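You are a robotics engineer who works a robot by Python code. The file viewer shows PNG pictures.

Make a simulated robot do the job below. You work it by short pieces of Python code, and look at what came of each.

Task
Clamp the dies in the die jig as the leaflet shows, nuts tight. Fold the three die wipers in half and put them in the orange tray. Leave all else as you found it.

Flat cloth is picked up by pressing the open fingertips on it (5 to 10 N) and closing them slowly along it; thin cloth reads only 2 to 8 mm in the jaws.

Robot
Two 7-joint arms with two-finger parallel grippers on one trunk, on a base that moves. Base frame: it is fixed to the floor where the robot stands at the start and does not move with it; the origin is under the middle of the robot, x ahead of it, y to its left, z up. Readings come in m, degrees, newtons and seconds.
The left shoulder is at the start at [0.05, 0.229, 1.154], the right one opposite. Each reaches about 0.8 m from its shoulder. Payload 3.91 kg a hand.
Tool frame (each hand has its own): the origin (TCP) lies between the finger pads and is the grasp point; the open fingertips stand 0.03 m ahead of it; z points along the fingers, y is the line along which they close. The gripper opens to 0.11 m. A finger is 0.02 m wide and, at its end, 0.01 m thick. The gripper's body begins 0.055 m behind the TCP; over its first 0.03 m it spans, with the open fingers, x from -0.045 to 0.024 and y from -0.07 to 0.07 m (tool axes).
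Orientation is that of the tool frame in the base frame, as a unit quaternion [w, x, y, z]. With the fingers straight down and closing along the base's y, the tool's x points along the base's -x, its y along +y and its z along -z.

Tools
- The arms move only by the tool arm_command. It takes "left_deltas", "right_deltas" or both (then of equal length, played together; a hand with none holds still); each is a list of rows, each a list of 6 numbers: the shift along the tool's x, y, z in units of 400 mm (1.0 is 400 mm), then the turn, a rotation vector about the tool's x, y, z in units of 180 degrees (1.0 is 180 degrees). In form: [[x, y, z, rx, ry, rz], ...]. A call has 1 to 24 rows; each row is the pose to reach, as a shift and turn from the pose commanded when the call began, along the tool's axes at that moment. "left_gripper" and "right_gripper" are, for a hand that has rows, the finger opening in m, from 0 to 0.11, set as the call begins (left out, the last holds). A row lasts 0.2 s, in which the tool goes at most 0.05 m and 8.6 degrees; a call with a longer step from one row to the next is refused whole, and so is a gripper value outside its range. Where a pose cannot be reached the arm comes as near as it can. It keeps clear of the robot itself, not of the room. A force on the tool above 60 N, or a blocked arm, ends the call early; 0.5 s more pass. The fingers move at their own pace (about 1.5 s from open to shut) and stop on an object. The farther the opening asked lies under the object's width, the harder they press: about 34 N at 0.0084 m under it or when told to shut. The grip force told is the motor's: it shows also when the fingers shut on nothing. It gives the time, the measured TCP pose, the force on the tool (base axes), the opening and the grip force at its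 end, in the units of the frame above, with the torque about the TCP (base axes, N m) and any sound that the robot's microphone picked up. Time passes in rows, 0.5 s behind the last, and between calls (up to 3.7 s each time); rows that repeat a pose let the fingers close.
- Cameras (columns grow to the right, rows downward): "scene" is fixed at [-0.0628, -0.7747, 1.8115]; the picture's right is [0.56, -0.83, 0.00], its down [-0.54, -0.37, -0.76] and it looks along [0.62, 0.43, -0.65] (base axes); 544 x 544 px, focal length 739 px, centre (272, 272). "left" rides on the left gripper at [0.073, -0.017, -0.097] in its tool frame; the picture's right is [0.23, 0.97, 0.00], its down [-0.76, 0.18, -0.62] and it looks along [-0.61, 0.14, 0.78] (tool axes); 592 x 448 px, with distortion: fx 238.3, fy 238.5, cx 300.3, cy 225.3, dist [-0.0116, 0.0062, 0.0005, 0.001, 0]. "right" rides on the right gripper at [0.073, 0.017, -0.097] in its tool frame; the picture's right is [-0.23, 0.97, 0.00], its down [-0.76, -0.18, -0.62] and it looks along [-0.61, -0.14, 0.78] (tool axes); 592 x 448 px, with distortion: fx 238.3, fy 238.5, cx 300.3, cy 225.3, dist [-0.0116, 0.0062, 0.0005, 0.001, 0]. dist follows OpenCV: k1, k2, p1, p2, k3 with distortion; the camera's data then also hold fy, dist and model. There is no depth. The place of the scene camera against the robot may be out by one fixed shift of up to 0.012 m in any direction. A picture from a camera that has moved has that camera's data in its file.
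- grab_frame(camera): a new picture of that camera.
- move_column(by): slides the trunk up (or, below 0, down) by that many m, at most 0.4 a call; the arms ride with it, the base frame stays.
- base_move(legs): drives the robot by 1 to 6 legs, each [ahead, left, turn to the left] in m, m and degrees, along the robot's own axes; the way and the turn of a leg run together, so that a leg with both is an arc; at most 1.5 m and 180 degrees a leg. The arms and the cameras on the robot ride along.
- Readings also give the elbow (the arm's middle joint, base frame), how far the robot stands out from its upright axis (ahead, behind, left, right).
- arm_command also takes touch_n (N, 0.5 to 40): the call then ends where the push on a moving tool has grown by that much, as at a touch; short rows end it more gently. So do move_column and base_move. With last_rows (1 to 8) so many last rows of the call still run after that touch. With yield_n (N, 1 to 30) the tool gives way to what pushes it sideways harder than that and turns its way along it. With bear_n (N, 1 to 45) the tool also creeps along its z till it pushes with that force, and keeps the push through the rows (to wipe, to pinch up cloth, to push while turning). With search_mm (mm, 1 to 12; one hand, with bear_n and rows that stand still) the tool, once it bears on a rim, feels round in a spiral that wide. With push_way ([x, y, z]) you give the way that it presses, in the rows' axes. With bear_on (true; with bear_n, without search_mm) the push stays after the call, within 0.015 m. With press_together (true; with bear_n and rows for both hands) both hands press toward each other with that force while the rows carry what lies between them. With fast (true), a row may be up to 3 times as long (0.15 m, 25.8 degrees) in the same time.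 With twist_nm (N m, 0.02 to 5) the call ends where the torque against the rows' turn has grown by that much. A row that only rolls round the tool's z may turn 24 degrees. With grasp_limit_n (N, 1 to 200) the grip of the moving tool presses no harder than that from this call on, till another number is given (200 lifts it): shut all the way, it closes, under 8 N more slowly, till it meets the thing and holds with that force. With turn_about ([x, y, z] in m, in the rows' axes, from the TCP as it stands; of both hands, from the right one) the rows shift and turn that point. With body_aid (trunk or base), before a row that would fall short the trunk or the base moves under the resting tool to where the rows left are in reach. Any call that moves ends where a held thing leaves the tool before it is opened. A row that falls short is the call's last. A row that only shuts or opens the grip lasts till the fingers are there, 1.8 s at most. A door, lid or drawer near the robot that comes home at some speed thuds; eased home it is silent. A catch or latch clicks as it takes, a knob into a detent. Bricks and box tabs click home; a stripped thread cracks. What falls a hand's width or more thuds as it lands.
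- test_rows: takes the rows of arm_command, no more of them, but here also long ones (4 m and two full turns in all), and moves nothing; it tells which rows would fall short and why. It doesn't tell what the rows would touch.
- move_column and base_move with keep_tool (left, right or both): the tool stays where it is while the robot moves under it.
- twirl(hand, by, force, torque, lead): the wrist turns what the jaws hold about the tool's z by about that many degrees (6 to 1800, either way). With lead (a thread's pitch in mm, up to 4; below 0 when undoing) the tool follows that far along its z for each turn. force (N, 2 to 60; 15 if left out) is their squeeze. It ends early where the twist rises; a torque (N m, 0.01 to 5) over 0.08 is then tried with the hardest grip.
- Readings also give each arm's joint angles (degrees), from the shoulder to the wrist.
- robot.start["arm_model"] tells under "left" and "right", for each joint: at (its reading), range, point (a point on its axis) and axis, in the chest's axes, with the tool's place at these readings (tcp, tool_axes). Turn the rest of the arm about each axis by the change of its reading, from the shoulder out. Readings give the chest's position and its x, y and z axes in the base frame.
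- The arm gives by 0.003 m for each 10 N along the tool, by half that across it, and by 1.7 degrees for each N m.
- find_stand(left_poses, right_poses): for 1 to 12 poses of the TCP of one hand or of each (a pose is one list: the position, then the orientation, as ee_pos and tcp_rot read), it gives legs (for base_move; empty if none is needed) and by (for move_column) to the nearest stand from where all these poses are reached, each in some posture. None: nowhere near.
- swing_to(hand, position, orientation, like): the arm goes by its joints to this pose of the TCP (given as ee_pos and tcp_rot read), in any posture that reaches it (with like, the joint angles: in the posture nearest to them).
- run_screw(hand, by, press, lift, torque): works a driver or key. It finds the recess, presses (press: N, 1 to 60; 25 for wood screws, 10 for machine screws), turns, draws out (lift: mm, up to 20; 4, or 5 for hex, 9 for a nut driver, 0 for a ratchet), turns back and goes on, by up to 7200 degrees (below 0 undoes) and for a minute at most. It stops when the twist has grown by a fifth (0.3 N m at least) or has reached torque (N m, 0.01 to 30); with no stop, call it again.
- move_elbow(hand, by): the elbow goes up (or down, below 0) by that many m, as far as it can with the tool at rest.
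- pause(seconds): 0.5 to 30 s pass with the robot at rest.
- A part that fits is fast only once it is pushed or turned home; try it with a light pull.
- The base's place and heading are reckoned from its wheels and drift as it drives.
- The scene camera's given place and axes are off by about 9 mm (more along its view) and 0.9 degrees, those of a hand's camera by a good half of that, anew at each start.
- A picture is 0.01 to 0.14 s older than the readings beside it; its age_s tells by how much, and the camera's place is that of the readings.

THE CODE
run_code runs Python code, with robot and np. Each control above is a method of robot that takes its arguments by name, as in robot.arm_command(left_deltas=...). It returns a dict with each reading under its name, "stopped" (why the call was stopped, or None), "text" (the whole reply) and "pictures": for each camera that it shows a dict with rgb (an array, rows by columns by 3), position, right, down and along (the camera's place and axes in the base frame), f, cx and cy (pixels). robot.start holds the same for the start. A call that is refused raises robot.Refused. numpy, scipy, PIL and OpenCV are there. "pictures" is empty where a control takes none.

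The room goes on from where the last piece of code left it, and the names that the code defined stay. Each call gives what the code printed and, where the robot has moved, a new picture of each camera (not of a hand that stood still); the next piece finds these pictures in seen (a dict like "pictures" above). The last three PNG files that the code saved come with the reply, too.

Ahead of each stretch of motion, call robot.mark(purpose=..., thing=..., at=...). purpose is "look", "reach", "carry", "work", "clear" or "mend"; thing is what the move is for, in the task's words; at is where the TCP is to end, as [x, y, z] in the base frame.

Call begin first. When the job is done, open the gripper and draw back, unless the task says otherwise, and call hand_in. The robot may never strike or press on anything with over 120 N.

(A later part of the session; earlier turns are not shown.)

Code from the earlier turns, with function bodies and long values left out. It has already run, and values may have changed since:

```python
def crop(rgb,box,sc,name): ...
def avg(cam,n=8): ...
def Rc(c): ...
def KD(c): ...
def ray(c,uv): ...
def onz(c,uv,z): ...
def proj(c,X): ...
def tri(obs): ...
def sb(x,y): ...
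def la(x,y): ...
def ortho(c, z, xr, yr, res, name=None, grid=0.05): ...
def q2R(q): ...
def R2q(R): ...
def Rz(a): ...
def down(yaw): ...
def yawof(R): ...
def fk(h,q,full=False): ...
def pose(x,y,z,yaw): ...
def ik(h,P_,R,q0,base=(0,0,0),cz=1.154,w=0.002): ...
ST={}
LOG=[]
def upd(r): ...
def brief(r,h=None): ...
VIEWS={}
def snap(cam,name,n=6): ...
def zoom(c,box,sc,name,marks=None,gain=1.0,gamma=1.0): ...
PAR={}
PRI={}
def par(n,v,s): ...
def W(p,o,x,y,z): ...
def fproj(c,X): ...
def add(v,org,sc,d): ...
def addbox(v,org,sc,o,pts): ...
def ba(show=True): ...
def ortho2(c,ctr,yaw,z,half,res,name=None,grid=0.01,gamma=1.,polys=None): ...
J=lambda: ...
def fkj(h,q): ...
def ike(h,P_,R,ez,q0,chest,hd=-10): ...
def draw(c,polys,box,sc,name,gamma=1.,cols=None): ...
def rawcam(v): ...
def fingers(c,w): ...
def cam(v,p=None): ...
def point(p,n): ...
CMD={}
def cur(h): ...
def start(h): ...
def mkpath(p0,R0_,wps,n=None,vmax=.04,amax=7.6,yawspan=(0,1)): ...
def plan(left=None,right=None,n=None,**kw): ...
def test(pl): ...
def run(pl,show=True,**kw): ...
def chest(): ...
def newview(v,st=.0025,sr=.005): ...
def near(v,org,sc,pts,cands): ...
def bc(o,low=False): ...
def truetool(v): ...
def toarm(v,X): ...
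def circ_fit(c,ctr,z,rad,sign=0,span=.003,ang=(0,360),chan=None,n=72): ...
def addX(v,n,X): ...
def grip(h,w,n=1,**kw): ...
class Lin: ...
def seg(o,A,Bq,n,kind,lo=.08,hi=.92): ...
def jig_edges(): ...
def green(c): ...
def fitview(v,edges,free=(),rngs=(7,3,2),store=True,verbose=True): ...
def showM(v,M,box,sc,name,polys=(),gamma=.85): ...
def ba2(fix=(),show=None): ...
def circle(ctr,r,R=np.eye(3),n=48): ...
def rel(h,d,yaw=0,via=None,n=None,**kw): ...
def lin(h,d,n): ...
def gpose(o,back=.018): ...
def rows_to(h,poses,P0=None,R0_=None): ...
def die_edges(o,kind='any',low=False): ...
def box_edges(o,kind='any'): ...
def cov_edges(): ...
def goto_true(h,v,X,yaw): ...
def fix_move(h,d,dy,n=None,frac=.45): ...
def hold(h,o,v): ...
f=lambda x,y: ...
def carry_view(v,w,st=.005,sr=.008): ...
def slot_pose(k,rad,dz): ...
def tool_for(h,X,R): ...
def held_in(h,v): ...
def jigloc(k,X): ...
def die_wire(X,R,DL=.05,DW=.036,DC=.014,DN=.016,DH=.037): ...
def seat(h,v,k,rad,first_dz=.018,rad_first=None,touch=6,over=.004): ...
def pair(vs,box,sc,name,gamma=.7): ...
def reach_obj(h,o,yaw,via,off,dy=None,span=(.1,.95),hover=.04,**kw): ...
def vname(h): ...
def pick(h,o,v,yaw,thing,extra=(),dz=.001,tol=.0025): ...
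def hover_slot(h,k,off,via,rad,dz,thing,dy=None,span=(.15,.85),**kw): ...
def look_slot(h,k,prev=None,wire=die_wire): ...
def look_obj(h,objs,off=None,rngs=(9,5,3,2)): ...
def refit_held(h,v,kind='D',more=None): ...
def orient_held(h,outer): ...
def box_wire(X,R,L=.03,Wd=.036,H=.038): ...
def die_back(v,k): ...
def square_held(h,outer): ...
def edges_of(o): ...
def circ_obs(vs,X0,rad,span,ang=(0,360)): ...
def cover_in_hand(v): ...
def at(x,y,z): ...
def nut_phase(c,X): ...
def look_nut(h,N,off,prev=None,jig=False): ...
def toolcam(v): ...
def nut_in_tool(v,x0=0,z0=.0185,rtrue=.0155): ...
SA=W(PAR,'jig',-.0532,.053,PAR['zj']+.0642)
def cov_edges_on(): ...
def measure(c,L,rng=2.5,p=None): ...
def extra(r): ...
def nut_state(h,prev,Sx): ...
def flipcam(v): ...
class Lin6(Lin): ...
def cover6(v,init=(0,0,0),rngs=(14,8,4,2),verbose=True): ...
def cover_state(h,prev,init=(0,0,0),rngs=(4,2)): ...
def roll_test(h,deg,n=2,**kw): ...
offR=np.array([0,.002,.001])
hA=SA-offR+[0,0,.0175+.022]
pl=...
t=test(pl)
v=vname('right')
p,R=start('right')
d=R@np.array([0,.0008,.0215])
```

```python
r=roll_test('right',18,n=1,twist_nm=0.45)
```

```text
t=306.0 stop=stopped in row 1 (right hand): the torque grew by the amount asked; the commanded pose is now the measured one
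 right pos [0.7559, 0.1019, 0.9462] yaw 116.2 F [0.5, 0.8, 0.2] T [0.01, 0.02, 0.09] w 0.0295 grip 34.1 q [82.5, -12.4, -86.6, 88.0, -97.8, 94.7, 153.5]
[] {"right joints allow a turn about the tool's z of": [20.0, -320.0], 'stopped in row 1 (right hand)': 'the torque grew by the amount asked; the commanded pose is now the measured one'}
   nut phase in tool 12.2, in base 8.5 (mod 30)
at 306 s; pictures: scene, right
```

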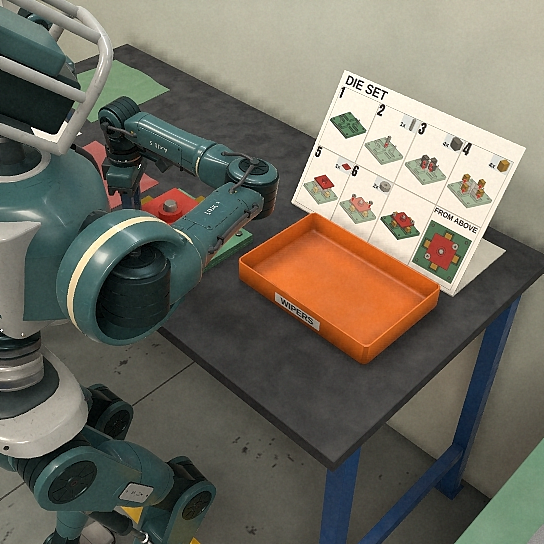

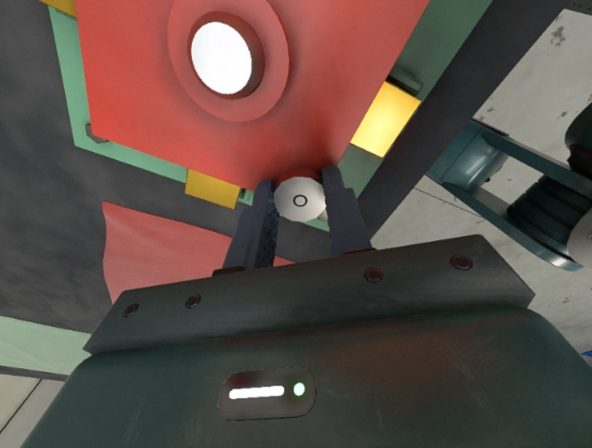

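```python
robot.mark(purpose='clear',thing='nuts',at=[.756,.10,1.0])
grip('right',.046)
ZT=.8455
ortho2(cam('sc1'),(1.05,.30),-10,ZT,(.46,.65),.001,'a.png',grid=.05)
ortho2(cam('sc0'),(1.05,.30),-10,ZT,(.46,.65),.001,'b.png',grid=.05)
```

```text
t=306.9 stop=None
 right pos [0.7559, 0.1019, 0.9462] yaw 116.4 F [-0.1, 0.0, 0.3] T [-0.01, -0.01, 0.0] w 0.0454 grip 0.2 q [82.5, -12.4, -86.6, 87.9, -97.8, 94.7, 153.4]
at 307 s; pictures: scene, right, a.png, b.png
```

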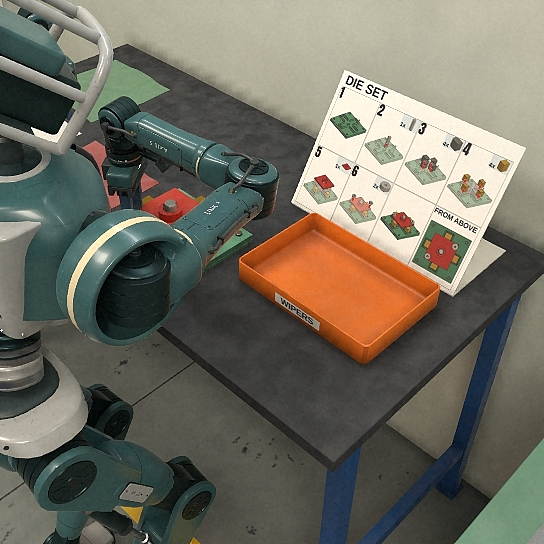

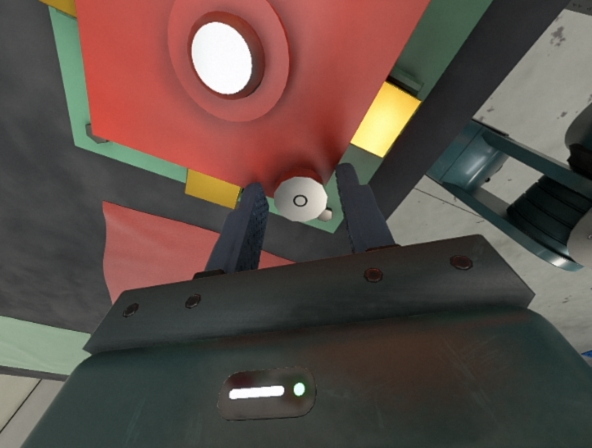

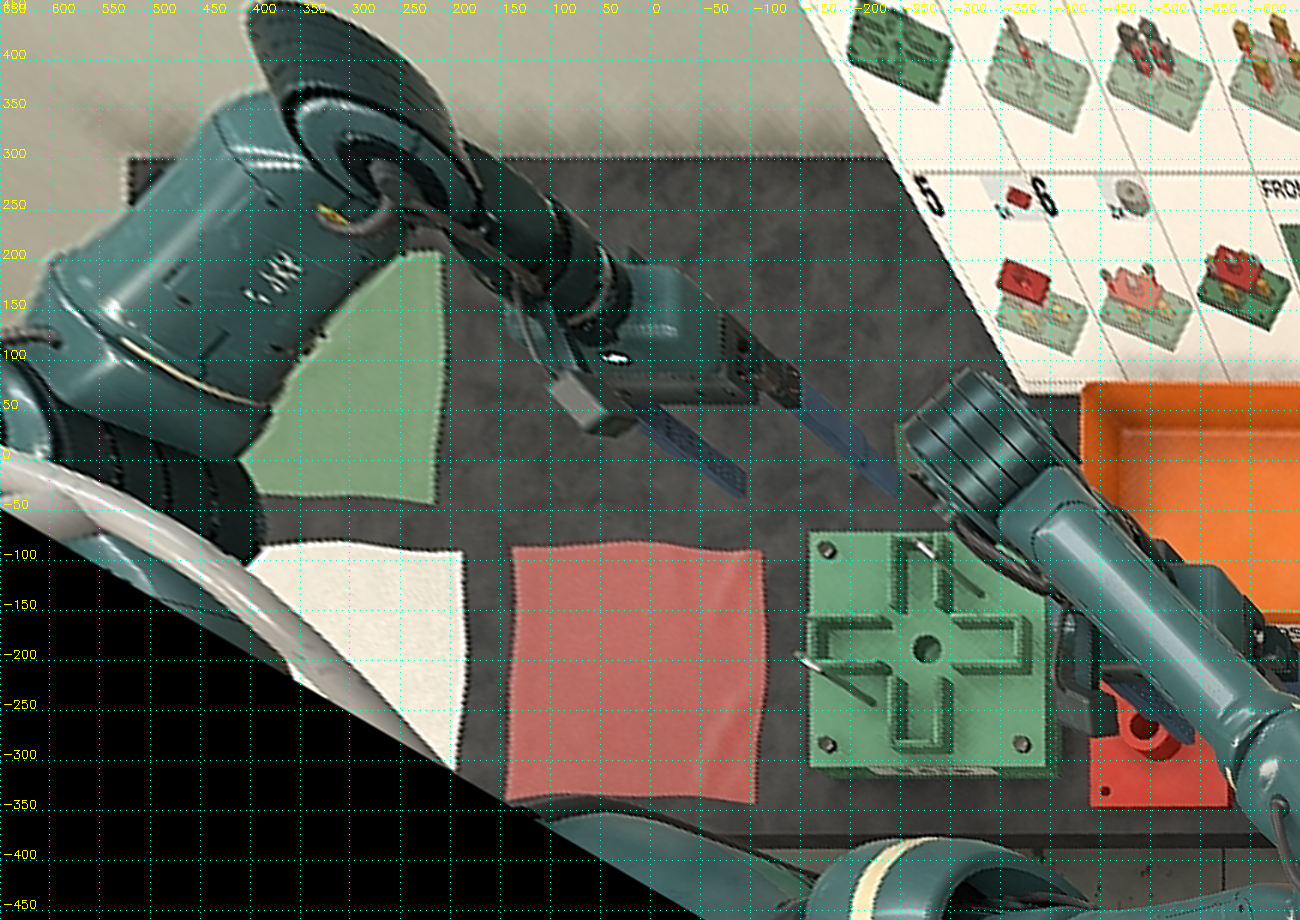

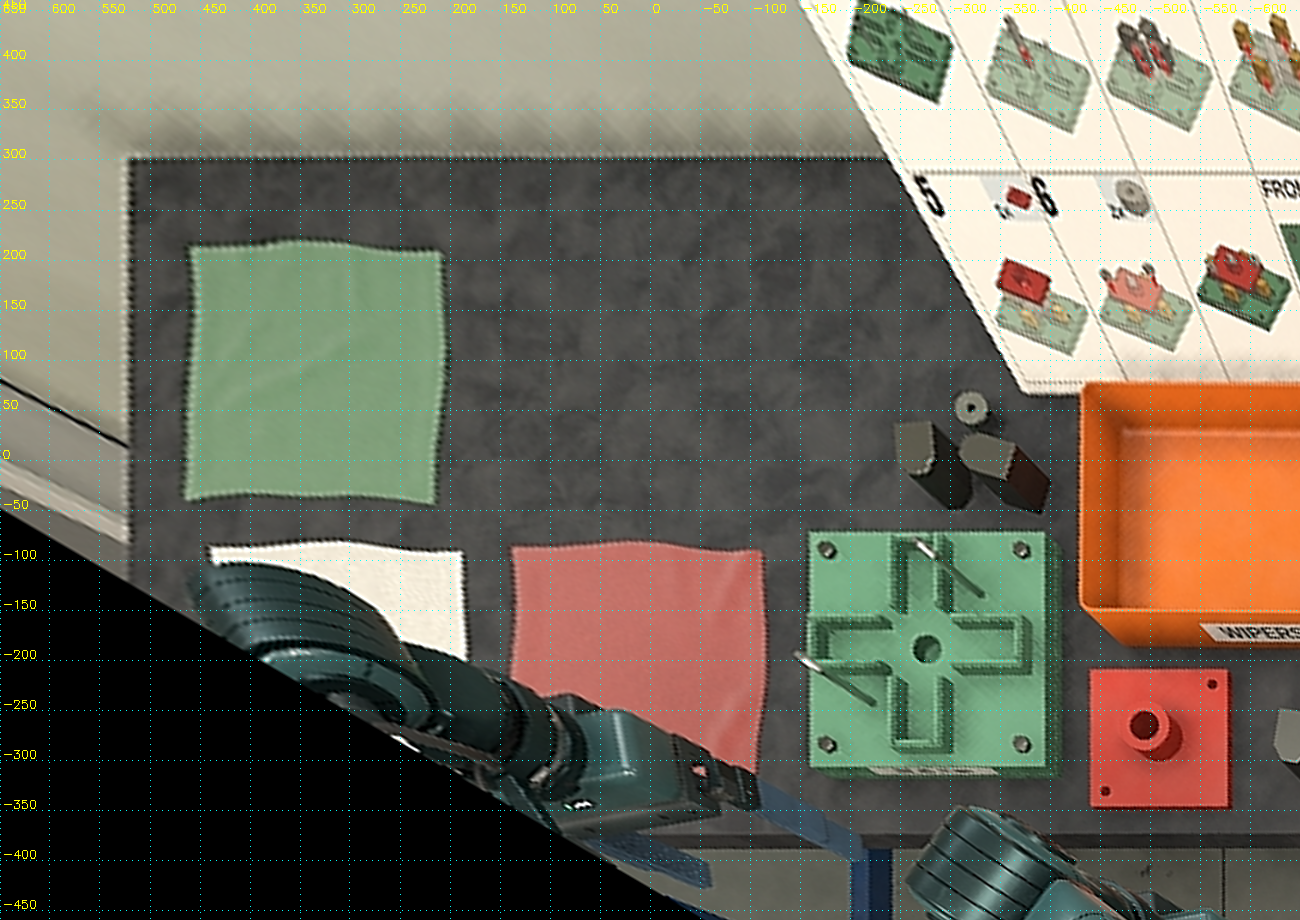

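```python
BO=np.array([1.05,.30,0]); BR_=Rz(-10)
def bw(u,v,z): return BO+BR_@np.array([u,v,z])
def wb(X): return BR_.T@(np.array(X)-BO)
run(rel('right',[0,-.004,.065]))
print(wb(chest()))
robot.mark(purpose='reach',thing='die wipers',at=[float(x) for x in bw(-.2125,-.085,.88)])
b=wb(chest()); r=upd(robot.base_move(legs=[[float(-.60-b[0]),float(.015-b[1]),0]],keep_tool='both')); CMD.clear(); brief(r); extra(r); print(wb(chest()),r['robot x, y, heading'])
```

```text
t=307.9 stop=None
 right pos [0.755, 0.0975, 1.0114] yaw 116.2 F [0.2, -0.6, 0.1] T [0.07, 0.02, 0.01] w 0.0454 grip 0.1 q [90.6, -12.0, -82.1, 88.4, -89.8, 97.7, 154.2]
[-0.571  -0.4014  1.1546]
t=316.6 stop=None
 left pos [0.8379, 0.3944, 1.0194] yaw 65.9 F [0.2, 0.2, -0.9] T [-0.02, 0.03, 0.0] w 0.0450 grip 0.0 q [82.4, 23.3, -71.1, 111.1, -90.2, 106.6, -17.3]
 right pos [0.7532, 0.093, 1.012] yaw 116.2 F [0.1, -0.3, 0.2] T [0.04, 0.03, 0.0] w 0.0454 grip 0.1 q [83.0, 68.6, -71.4, 128.7, -84.7, 100.7, 113.9]
[] {}
[-0.6013  0.0095  1.1524] [0.4583, 0.4166, -10.0]
at 317 s; pictures: scene, right, left
```

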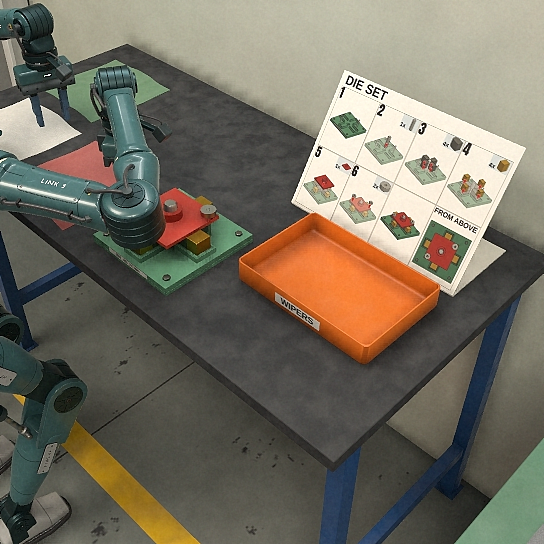

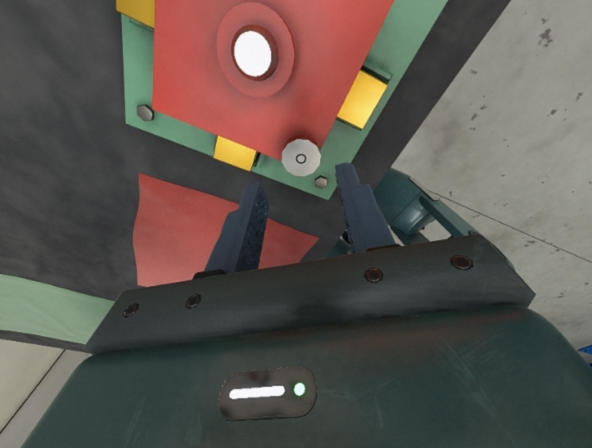

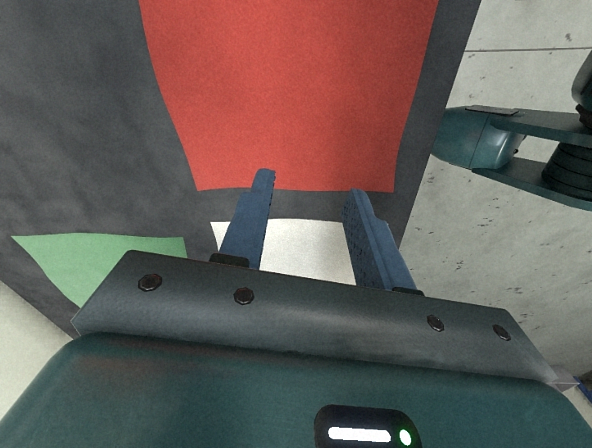

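```python
import inspect
print(ST.keys())
print(CMD)
for c in ['scene','left','right']:
    snap(c,'c0_'+c)
from PIL import Image
Image.fromarray(VIEWS['c0_scene']['rgb'].astype(np.uint8)).resize((1088,1088)).save('/tmp/s.png')
Image.fromarray(VIEWS['c0_left']['rgb'].astype(np.uint8)).resize((1184,896)).save('/tmp/l.png')
Image.fromarray(VIEWS['c0_right']['rgb'].astype(np.uint8)).resize((1184,896)).save('/tmp/r.png')
```

```text
dict_keys(['stopped', 'time', 'left_ee_pos', 'left_tcp_rot', 'left_wrist_force', 'left_ft_torque', 'left_width', 'left_finger_force', 'left_joint angles', 'left_elbow', 'right_ee_pos', 'right_tcp_rot', 'right_wrist_force', 'right_ft_torque', 'right_width', 'right_finger_force', 'right_joint angles', 'right_elbow', 'trunk travel left (down, up)', 'robot x, y, heading', 'stands out', 'chest position', 'chest axes', 'arm_model', "left joints allow a turn about the tool's z of", "right joints allow a turn about the tool's z of", 'left_mean force', 'right_mean force', 'stopped in row 7 (right hand)', 'stopped in row 6 (left hand)', 'stopped in row 6 (right hand)', 'stopped in row 9 (right hand)', 'stopped in row 2 (left hand)', 'fingers rolled', 'strokes', 'stopped in row 1 (right hand)'])
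{}
at 317 s; pictures: s.png, l.png, r.png
```

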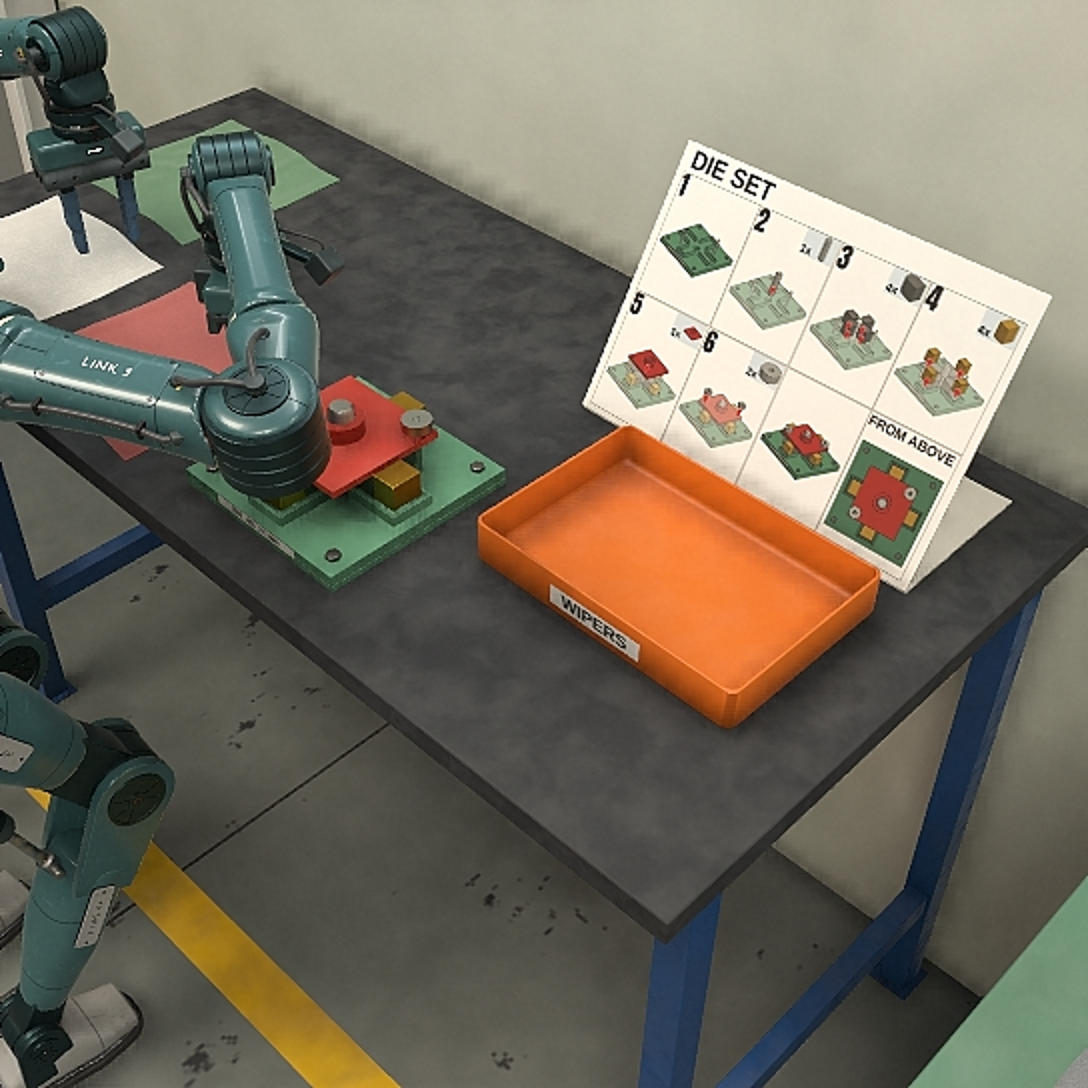

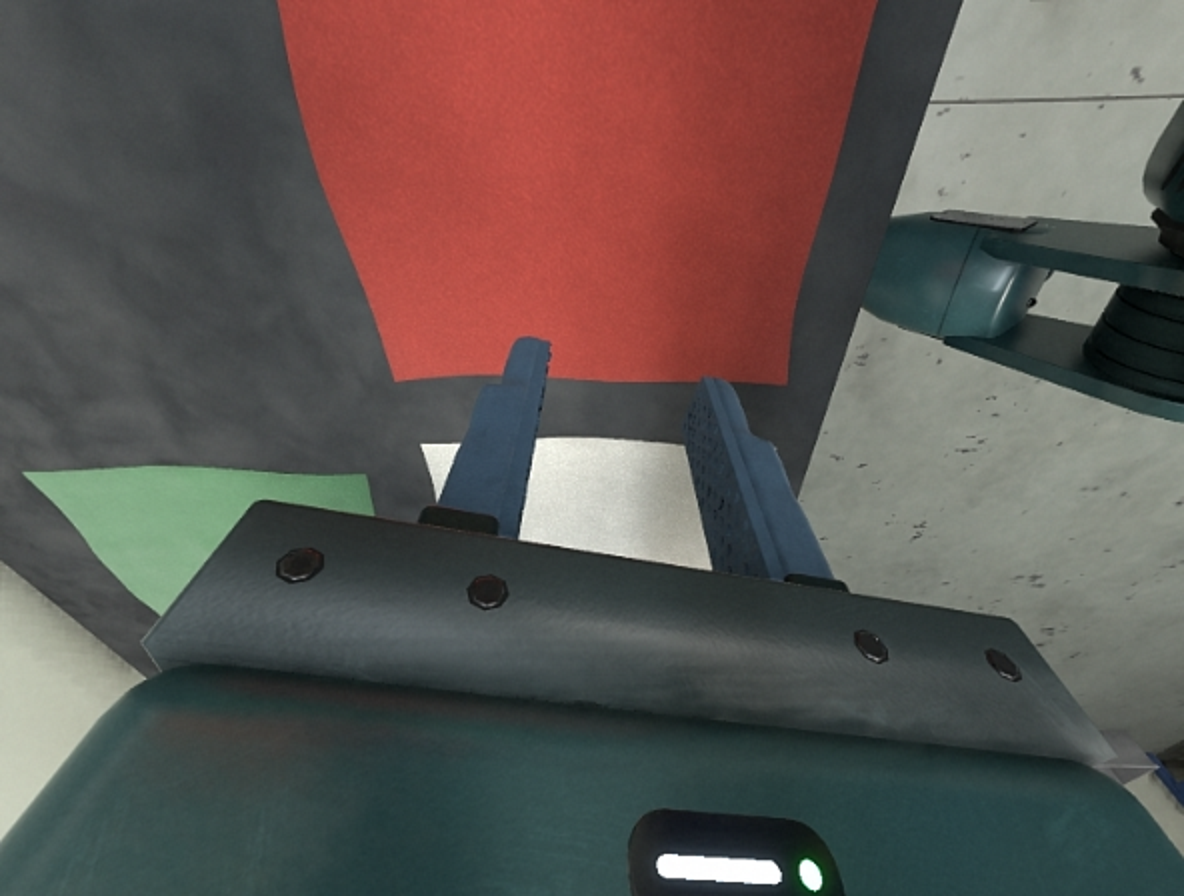

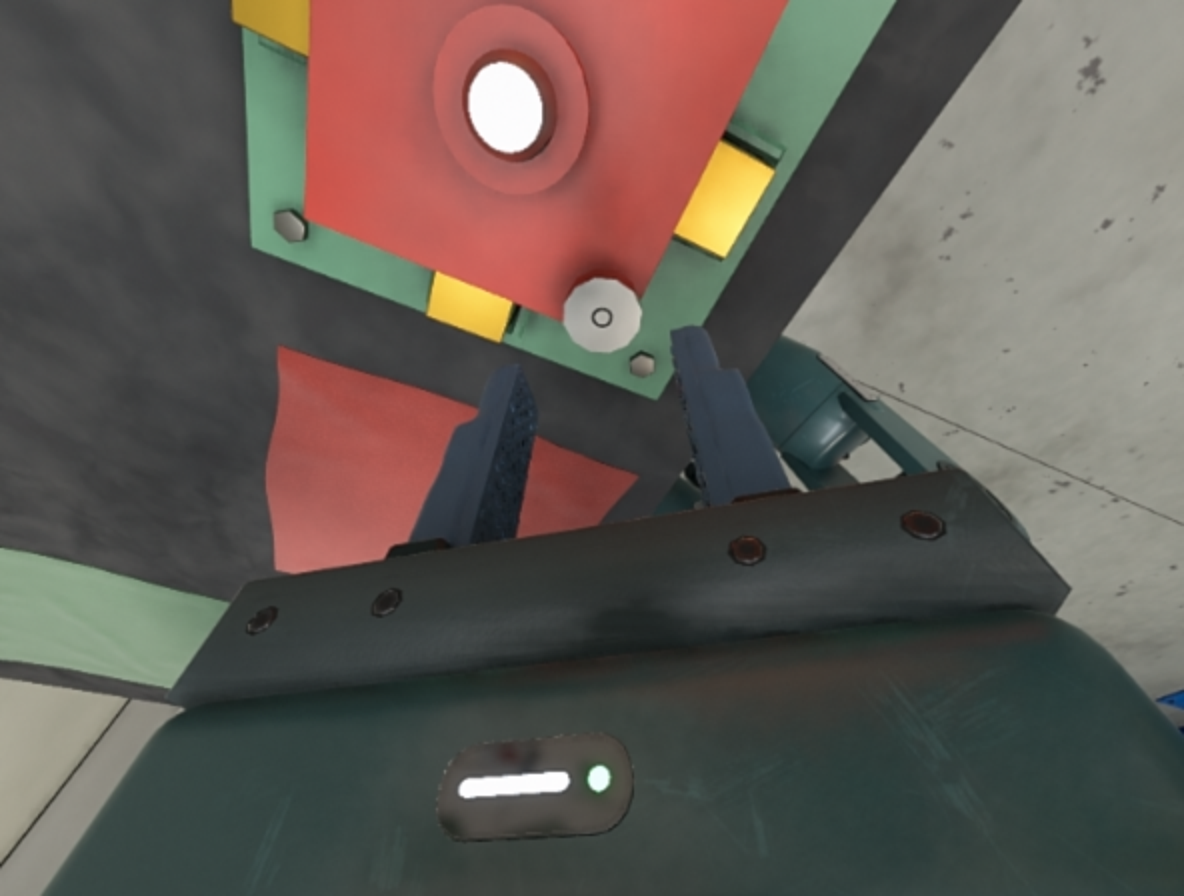

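```python
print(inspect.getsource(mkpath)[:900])
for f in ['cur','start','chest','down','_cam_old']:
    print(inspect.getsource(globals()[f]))
cl=cam('c0_left'); cr=cam('c0_right'); cs=cam('c0_scene')
for n,c,pts in [('L',cl,[(197.5,190.5),(393.5,192),(210,222),(11,236.5),(183,237.5),(140,0),(438,0)]),('R',cr,[(139,173),(319,238.5)]),('S',cs,[(96.5,140.5),(61.5,229.5),(81.5,134),(170,90),(92,122),(116,60)])]:
    for p in pts: print(n,p,wb(onz(c,np.array(p),ZT+.002)).round(4))
a=ortho2(cl,bw(-.2,.1,0),-10,ZT+.002,(.25,.35),.0008,'/tmp/o1.png',grid=.05)
b=ortho2(cs,bw(-.1,.1,0),-10,ZT+.002,(.4,.5),.001,'/tmp/o2.png',grid=.05)
print(ST['stands out'],ST['trunk travel left (down, up)'],ST['chest position'],ST['robot x, y, heading'])
```

```text
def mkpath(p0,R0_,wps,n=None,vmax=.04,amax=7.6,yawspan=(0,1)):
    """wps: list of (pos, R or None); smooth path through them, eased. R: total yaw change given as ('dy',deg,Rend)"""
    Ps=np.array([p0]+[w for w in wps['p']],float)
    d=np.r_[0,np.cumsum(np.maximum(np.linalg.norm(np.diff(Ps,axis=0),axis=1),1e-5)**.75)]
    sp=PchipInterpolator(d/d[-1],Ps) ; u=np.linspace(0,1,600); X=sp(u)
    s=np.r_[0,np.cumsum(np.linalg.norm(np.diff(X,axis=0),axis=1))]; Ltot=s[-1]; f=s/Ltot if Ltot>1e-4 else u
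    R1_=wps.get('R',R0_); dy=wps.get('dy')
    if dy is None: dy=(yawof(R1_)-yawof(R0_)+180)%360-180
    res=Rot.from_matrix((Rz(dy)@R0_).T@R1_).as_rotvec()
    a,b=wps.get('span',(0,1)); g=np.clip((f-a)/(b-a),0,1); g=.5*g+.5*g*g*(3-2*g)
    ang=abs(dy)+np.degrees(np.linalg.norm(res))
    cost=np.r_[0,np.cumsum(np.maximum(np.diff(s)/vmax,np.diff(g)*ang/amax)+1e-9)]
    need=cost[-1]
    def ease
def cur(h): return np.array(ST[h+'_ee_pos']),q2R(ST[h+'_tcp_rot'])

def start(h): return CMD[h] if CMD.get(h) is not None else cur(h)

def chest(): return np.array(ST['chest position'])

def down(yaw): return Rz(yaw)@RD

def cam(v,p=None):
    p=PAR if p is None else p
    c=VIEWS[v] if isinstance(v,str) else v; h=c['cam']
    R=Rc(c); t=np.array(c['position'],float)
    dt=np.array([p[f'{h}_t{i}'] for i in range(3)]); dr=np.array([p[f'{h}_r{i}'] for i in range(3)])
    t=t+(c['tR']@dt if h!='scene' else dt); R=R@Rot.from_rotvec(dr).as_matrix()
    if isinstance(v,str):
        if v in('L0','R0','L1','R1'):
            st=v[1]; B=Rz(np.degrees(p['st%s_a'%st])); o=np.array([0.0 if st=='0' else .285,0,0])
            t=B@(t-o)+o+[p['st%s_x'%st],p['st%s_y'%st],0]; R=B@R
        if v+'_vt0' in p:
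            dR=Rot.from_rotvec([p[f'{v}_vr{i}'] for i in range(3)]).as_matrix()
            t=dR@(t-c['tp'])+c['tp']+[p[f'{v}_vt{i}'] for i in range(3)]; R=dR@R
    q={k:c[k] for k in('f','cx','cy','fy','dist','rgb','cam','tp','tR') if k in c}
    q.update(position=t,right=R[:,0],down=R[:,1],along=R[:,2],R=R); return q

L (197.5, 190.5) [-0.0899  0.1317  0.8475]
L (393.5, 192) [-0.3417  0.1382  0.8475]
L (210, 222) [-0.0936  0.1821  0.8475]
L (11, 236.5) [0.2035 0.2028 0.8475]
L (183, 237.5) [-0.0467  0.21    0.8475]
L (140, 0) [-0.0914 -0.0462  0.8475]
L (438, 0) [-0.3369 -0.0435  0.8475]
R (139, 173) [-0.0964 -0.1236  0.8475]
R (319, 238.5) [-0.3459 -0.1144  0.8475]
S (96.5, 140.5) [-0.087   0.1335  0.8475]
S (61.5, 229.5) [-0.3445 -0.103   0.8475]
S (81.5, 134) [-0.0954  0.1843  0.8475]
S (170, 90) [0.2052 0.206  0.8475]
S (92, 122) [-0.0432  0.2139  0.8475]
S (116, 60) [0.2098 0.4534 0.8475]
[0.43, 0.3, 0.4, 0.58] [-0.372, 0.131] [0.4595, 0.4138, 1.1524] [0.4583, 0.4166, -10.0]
at 317 s; pictures: o1.png, o2.png
```

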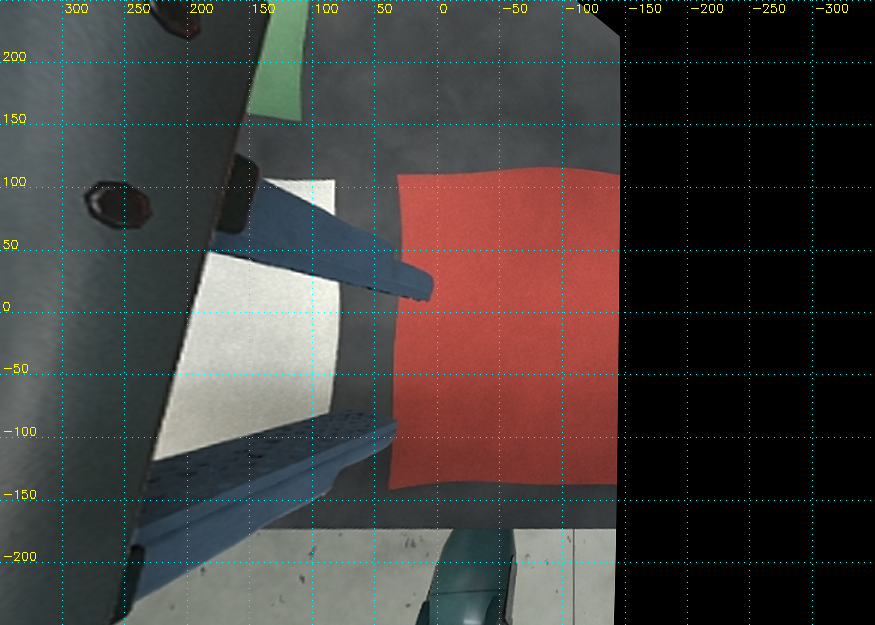

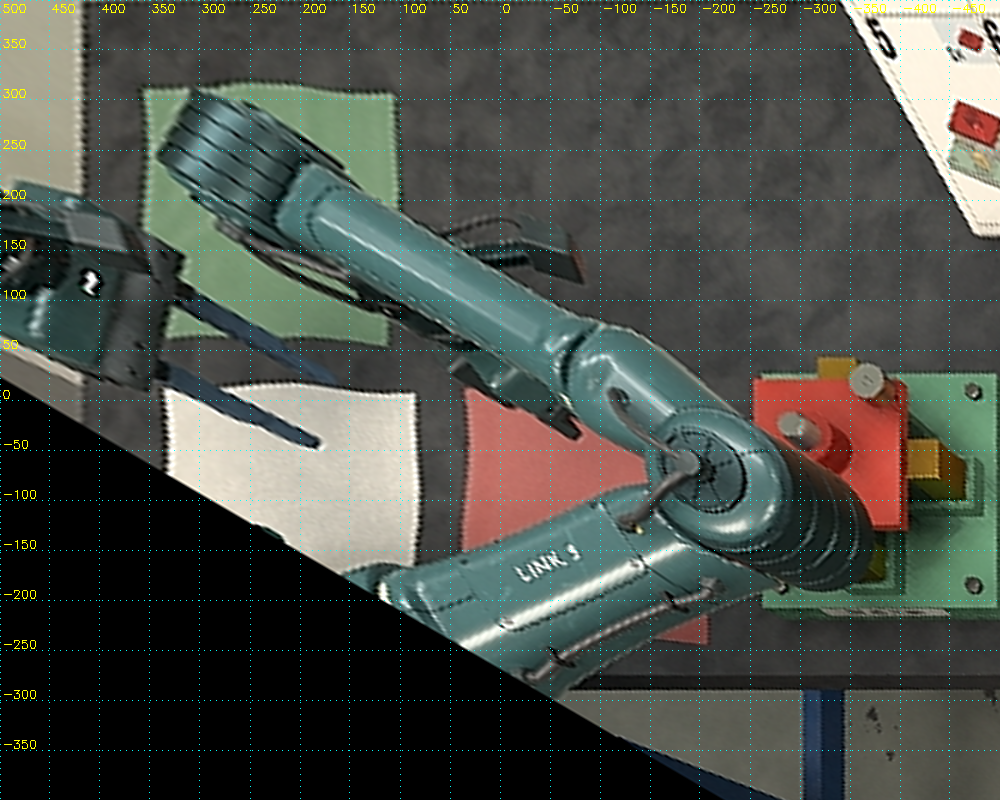

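```python
print([l for t in LOG[-30:] for l in t.split('\n') if 'limit' in l][:5])
PL=bw(-0.2163,0.110,0.900); PR=bw(-0.2207,-0.094,0.900)
pl=plan(left=dict(p=[bw(-0.218,0.100,0.96),PL],R=down(78.8)),right=dict(p=[bw(-0.240,-0.18,1.005),bw(-0.224,-0.108,0.955),PR],R=down(78.8),span=(0,.85)))
t=test(pl)
for h in pl: print(h,[wb(p).round(3).tolist() for p,R in pl[h]])
```

```text
[]
8 rows: every row is in reach
left [[-0.224, 0.064, 1.012], [-0.222, 0.078, 0.997], [-0.22, 0.091, 0.981], [-0.218, 0.099, 0.962], [-0.217, 0.105, 0.941], [-0.217, 0.109, 0.921], [-0.216, 0.11, 0.906], [-0.216, 0.11, 0.9]]
right [[-0.252, -0.236, 1.012], [-0.245, -0.201, 1.008], [-0.238, -0.171, 1.003], [-0.232, -0.145, 0.99], [-0.227, -0.12, 0.971], [-0.222, -0.101, 0.938], [-0.221, -0.095, 0.912], [-0.221, -0.094, 0.9]]
at 317 s; pictures: scene
```

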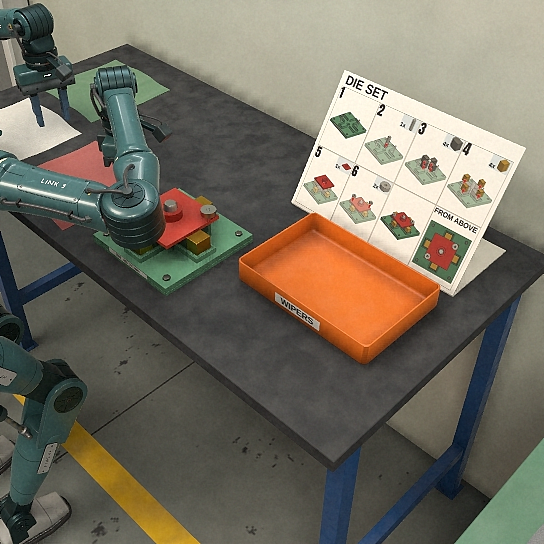

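```python
robot.mark(purpose='reach',thing='red die wiper',at=[float(x) for x in bw(-0.2163,0.110,0.876)])
r=run(pl,left_gripper=.05,right_gripper=.05)
print(ST['left_elbow'],ST['right_elbow'],ST['chest position'])
snap('left','c1_l'); snap('right','c1_r')
cl=cam('c1_l'); cr=cam('c1_r')
a=ortho2(cl,bw(-.2163,.11,0),-10,ZT+.002,(.16,.16),.0005,None,grid=.025)
b=ortho2(cr,bw(-.2207,-.094,0),-10,ZT+.002,(.16,.16),.0005,None,grid=.025)
Image.fromarray(np.hstack([a,b])).save('/tmp/o1.png')
```

```text
t=318.5 stop=None
 left pos [0.8565, 0.4458, 0.8998] yaw 78.9 F [0.0, 0.2, -0.8] T [-0.02, 0.0, 0.0] w 0.0500 grip 0.2 q [75.7, 35.1, -86.1, 114.5, -102.6, 91.0, -12.3]
t=318.5 stop=None
 right pos [0.8166, 0.2445, 0.899] yaw 78.7 F [0.5, -0.3, 0.2] T [0.03, 0.07, 0.01] w 0.0504 grip 0.0 q [73.8, 35.7, -84.2, 115.5, -103.5, 92.4, 170.1]
[0.8302, 0.745, 1.09] [0.6899, -0.0269, 1.082] [0.4599, 0.4128, 1.1537]
at 319 s; pictures: scene, right, left, o1.png
```

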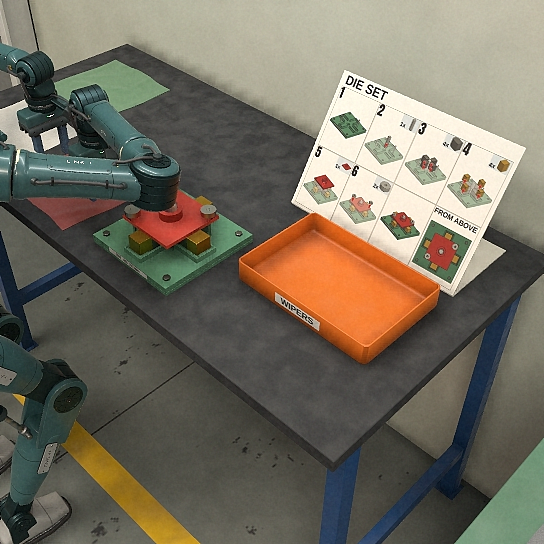

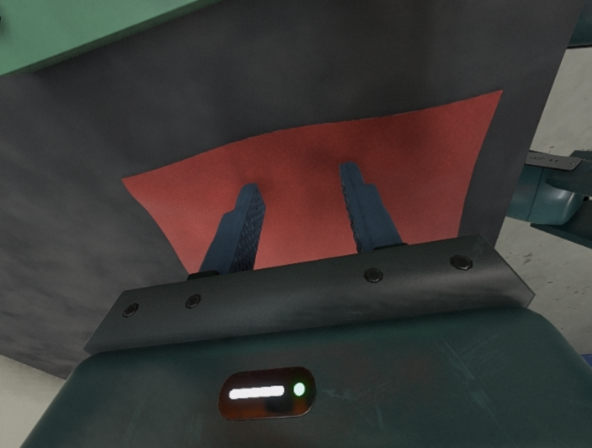

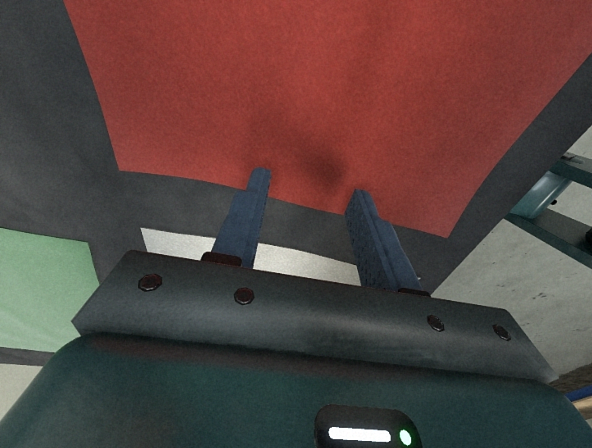

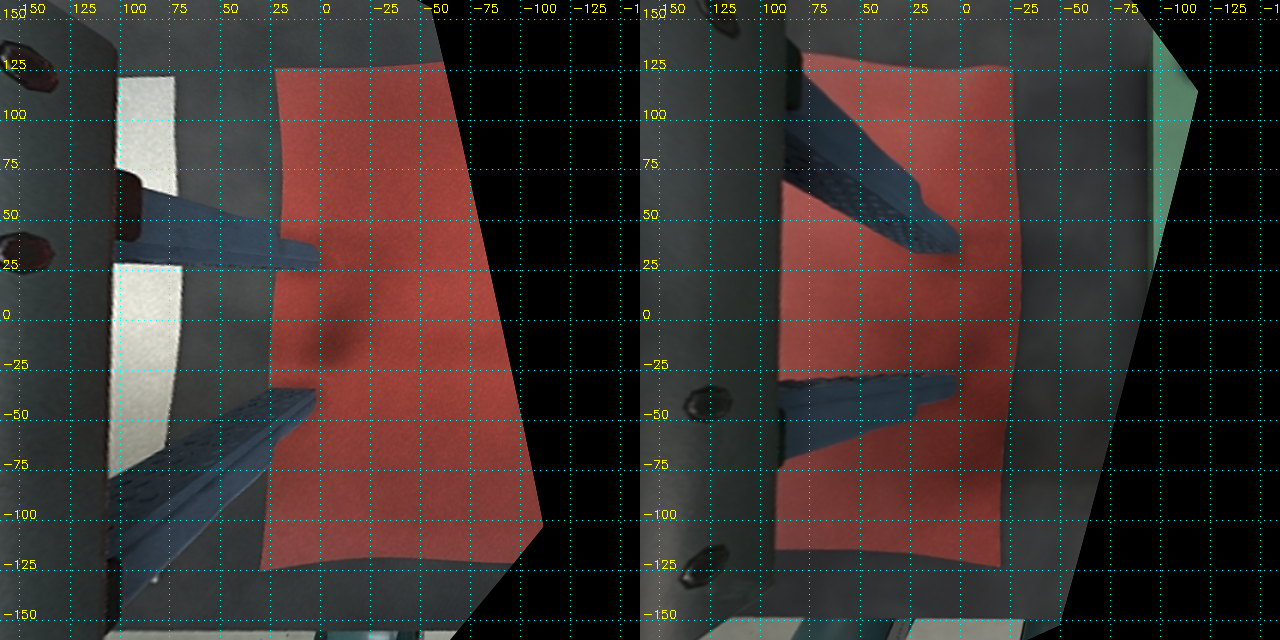

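```python
robot.mark(purpose='work',thing='red die wiper',at=[float(x) for x in bw(-0.2163,0.110,0.876)])
def dn(h,dx,zs):
    p,R=start(h); return [(p+np.array(dx)*min(1,(i+1)/2)+[0,0,-z],R) for i,z in enumerate(zs)]
zs=[.005,.009,.011,.012]+[.012]*5
pl={'left':dn('left',BR_@[.0005,0,0],zs),'right':dn('right',BR_@[.002,0,0],zs)}
r=run(pl,bear_n=7)
print(r['text'])
```

```text
left off by [ 0.0001 -0.0005 -0.0088]
  right off by [ 0.0002 -0.0005 -0.0102]
t=320.5 stop=None
 left pos [0.8567, 0.4453, 0.8792] yaw 78.8 F [0.1, 1.0, 6.5] T [0.09, 0.09, 0.0] w 0.0500 grip 0.2 q [73.7, 34.8, -87.6, 113.3, -105.2, 89.2, -12.9]
t=320.5 stop=None
 right pos [0.8185, 0.2449, 0.8778] yaw 78.8 F [0.3, -1.0, 5.3] T [-0.03, 0.1, 0.03] w 0.0504 grip 0.7 q [71.6, 35.3, -85.6, 113.9, -106.2, 90.5, 169.1]
time: 320.5
left_ee_pos: [0.8567, 0.4453, 0.8792]
left_tcp_rot: [0.003, -0.635, 0.773, 0.0]
left_wrist_force: [0.1, 1.0, 6.5]
left_mean force: [0.12, 1.08, 7.98]
left_ft_torque: [0.09, 0.09, 0.0]
left_width: 0.05
left_finger_force: 0.2
left_joint angles: [73.7, 34.8, -87.6, 113.3, -105.2, 89.2, -12.9]
left_elbow: [0.8291, 0.744, 1.08]
right_ee_pos: [0.8185, 0.2449, 0.8778]
right_tcp_rot: [-0.002, -0.635, 0.773, -0.002]
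right_wrist_force: [0.3, -1.0, 5.3]
right_mean force: [0.38, -1.01, 7.12]
right_ft_torque: [-0.03, 0.1, 0.03]
right_width: 0.0504
right_finger_force: 0.7
right_joint angles: [71.6, 35.3, -85.6, 113.9, -106.2, 90.5, 169.1]
right_elbow: [0.689, -0.0249, 1.0721]
left joints allow a turn about the tool's z of: [160.0, -190.0]
right joints allow a turn about the tool's z of: [0.0, -340.0]
trunk travel left (down, up): [-0.372, 0.131]
robot x, y, heading: [0.4584, 0.4165, -10.0]
stands out: [0.44, 0.3, 0.44, 0.45]
chest position: [0.4592, 0.4131, 1.1536]
chest axes: [[0.9848, -0.1738, 0.0008], [0.1738, 0.9848, 0.0], [-0.0008, 0.0001, 1.0]]
at 321 s; pictures: scene, right, left
```

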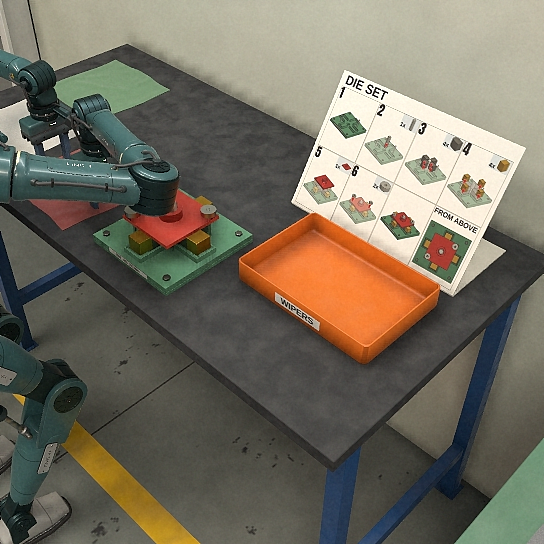

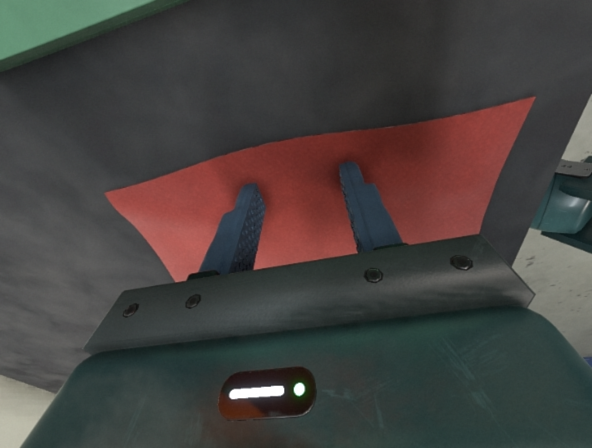

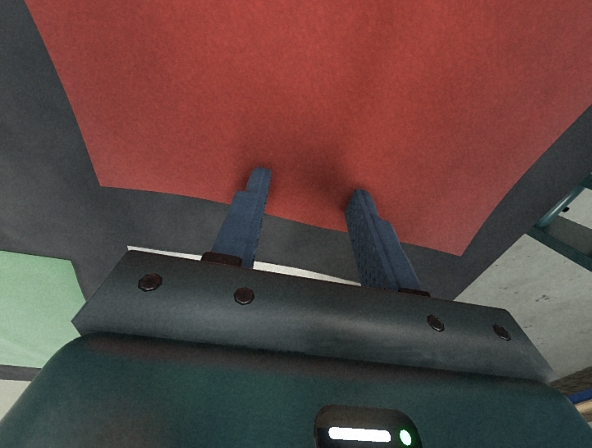

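```python
Z=[[0]*6]
r=upd(robot.arm_command(left_deltas=Z*4,right_deltas=Z*4,left_gripper=0.,right_gripper=0.,bear_n=7)); CMD.clear()
brief(r); print([l for l in r['text'].split('\n') if not l.split(':')[0] in r])
```

```text
t=326.3 stop=None
 left pos [0.8545, 0.4447, 0.8793] yaw 78.8 F [-5.0, 0.9, 9.2] T [0.06, 0.16, 0.03] w 0.0050 grip 6.0 q [73.5, 34.8, -87.4, 113.3, -104.9, 89.1, -12.8]
 right pos [0.8184, 0.2459, 0.8782] yaw 78.9 F [1.8, 1.8, 5.6] T [0.04, 0.06, 0.03] w 0.0032 grip 9.8 q [71.4, 35.5, -85.4, 114.1, -106.5, 90.2, 169.0]
[]
at 326 s; pictures: scene, right, left
```

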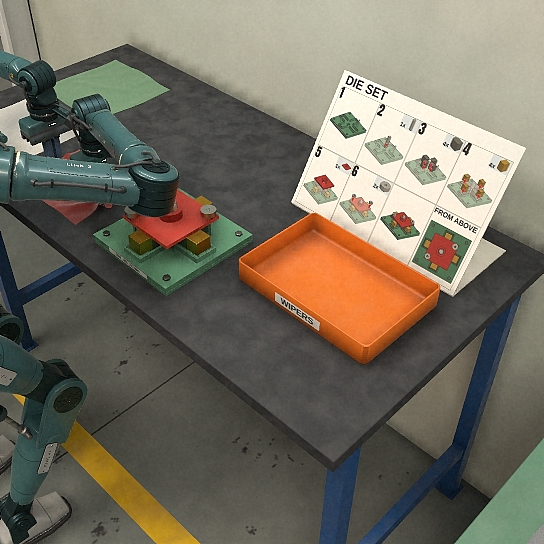

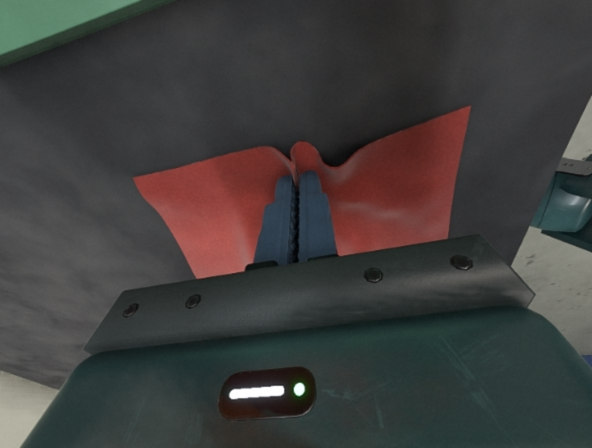

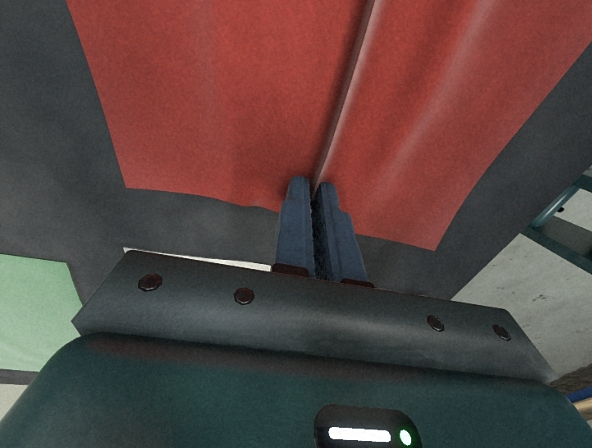

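```python
snap('left','c2_l'); snap('right','c2_r')
cl=cam('c2_l'); cr=cam('c2_r')
a=ortho2(cl,wb(cur('left')[0])*0+cur('left')[0],-10,ZT+.003,(.14,.14),.0005,None,grid=.025,gamma=.8)
b=ortho2(cr,cur('right')[0],-10,ZT+.003,(.14,.14),.0005,None,grid=.025,gamma=.8)
Image.fromarray(np.hstack([a,b])).save('/tmp/o1.png')
pair([VIEWS['c2_l'],VIEWS['c2_r']],(220,100,400,280),4,'/tmp/p.png')
```

```text
at 326 s; pictures: o1.png, p.png
```

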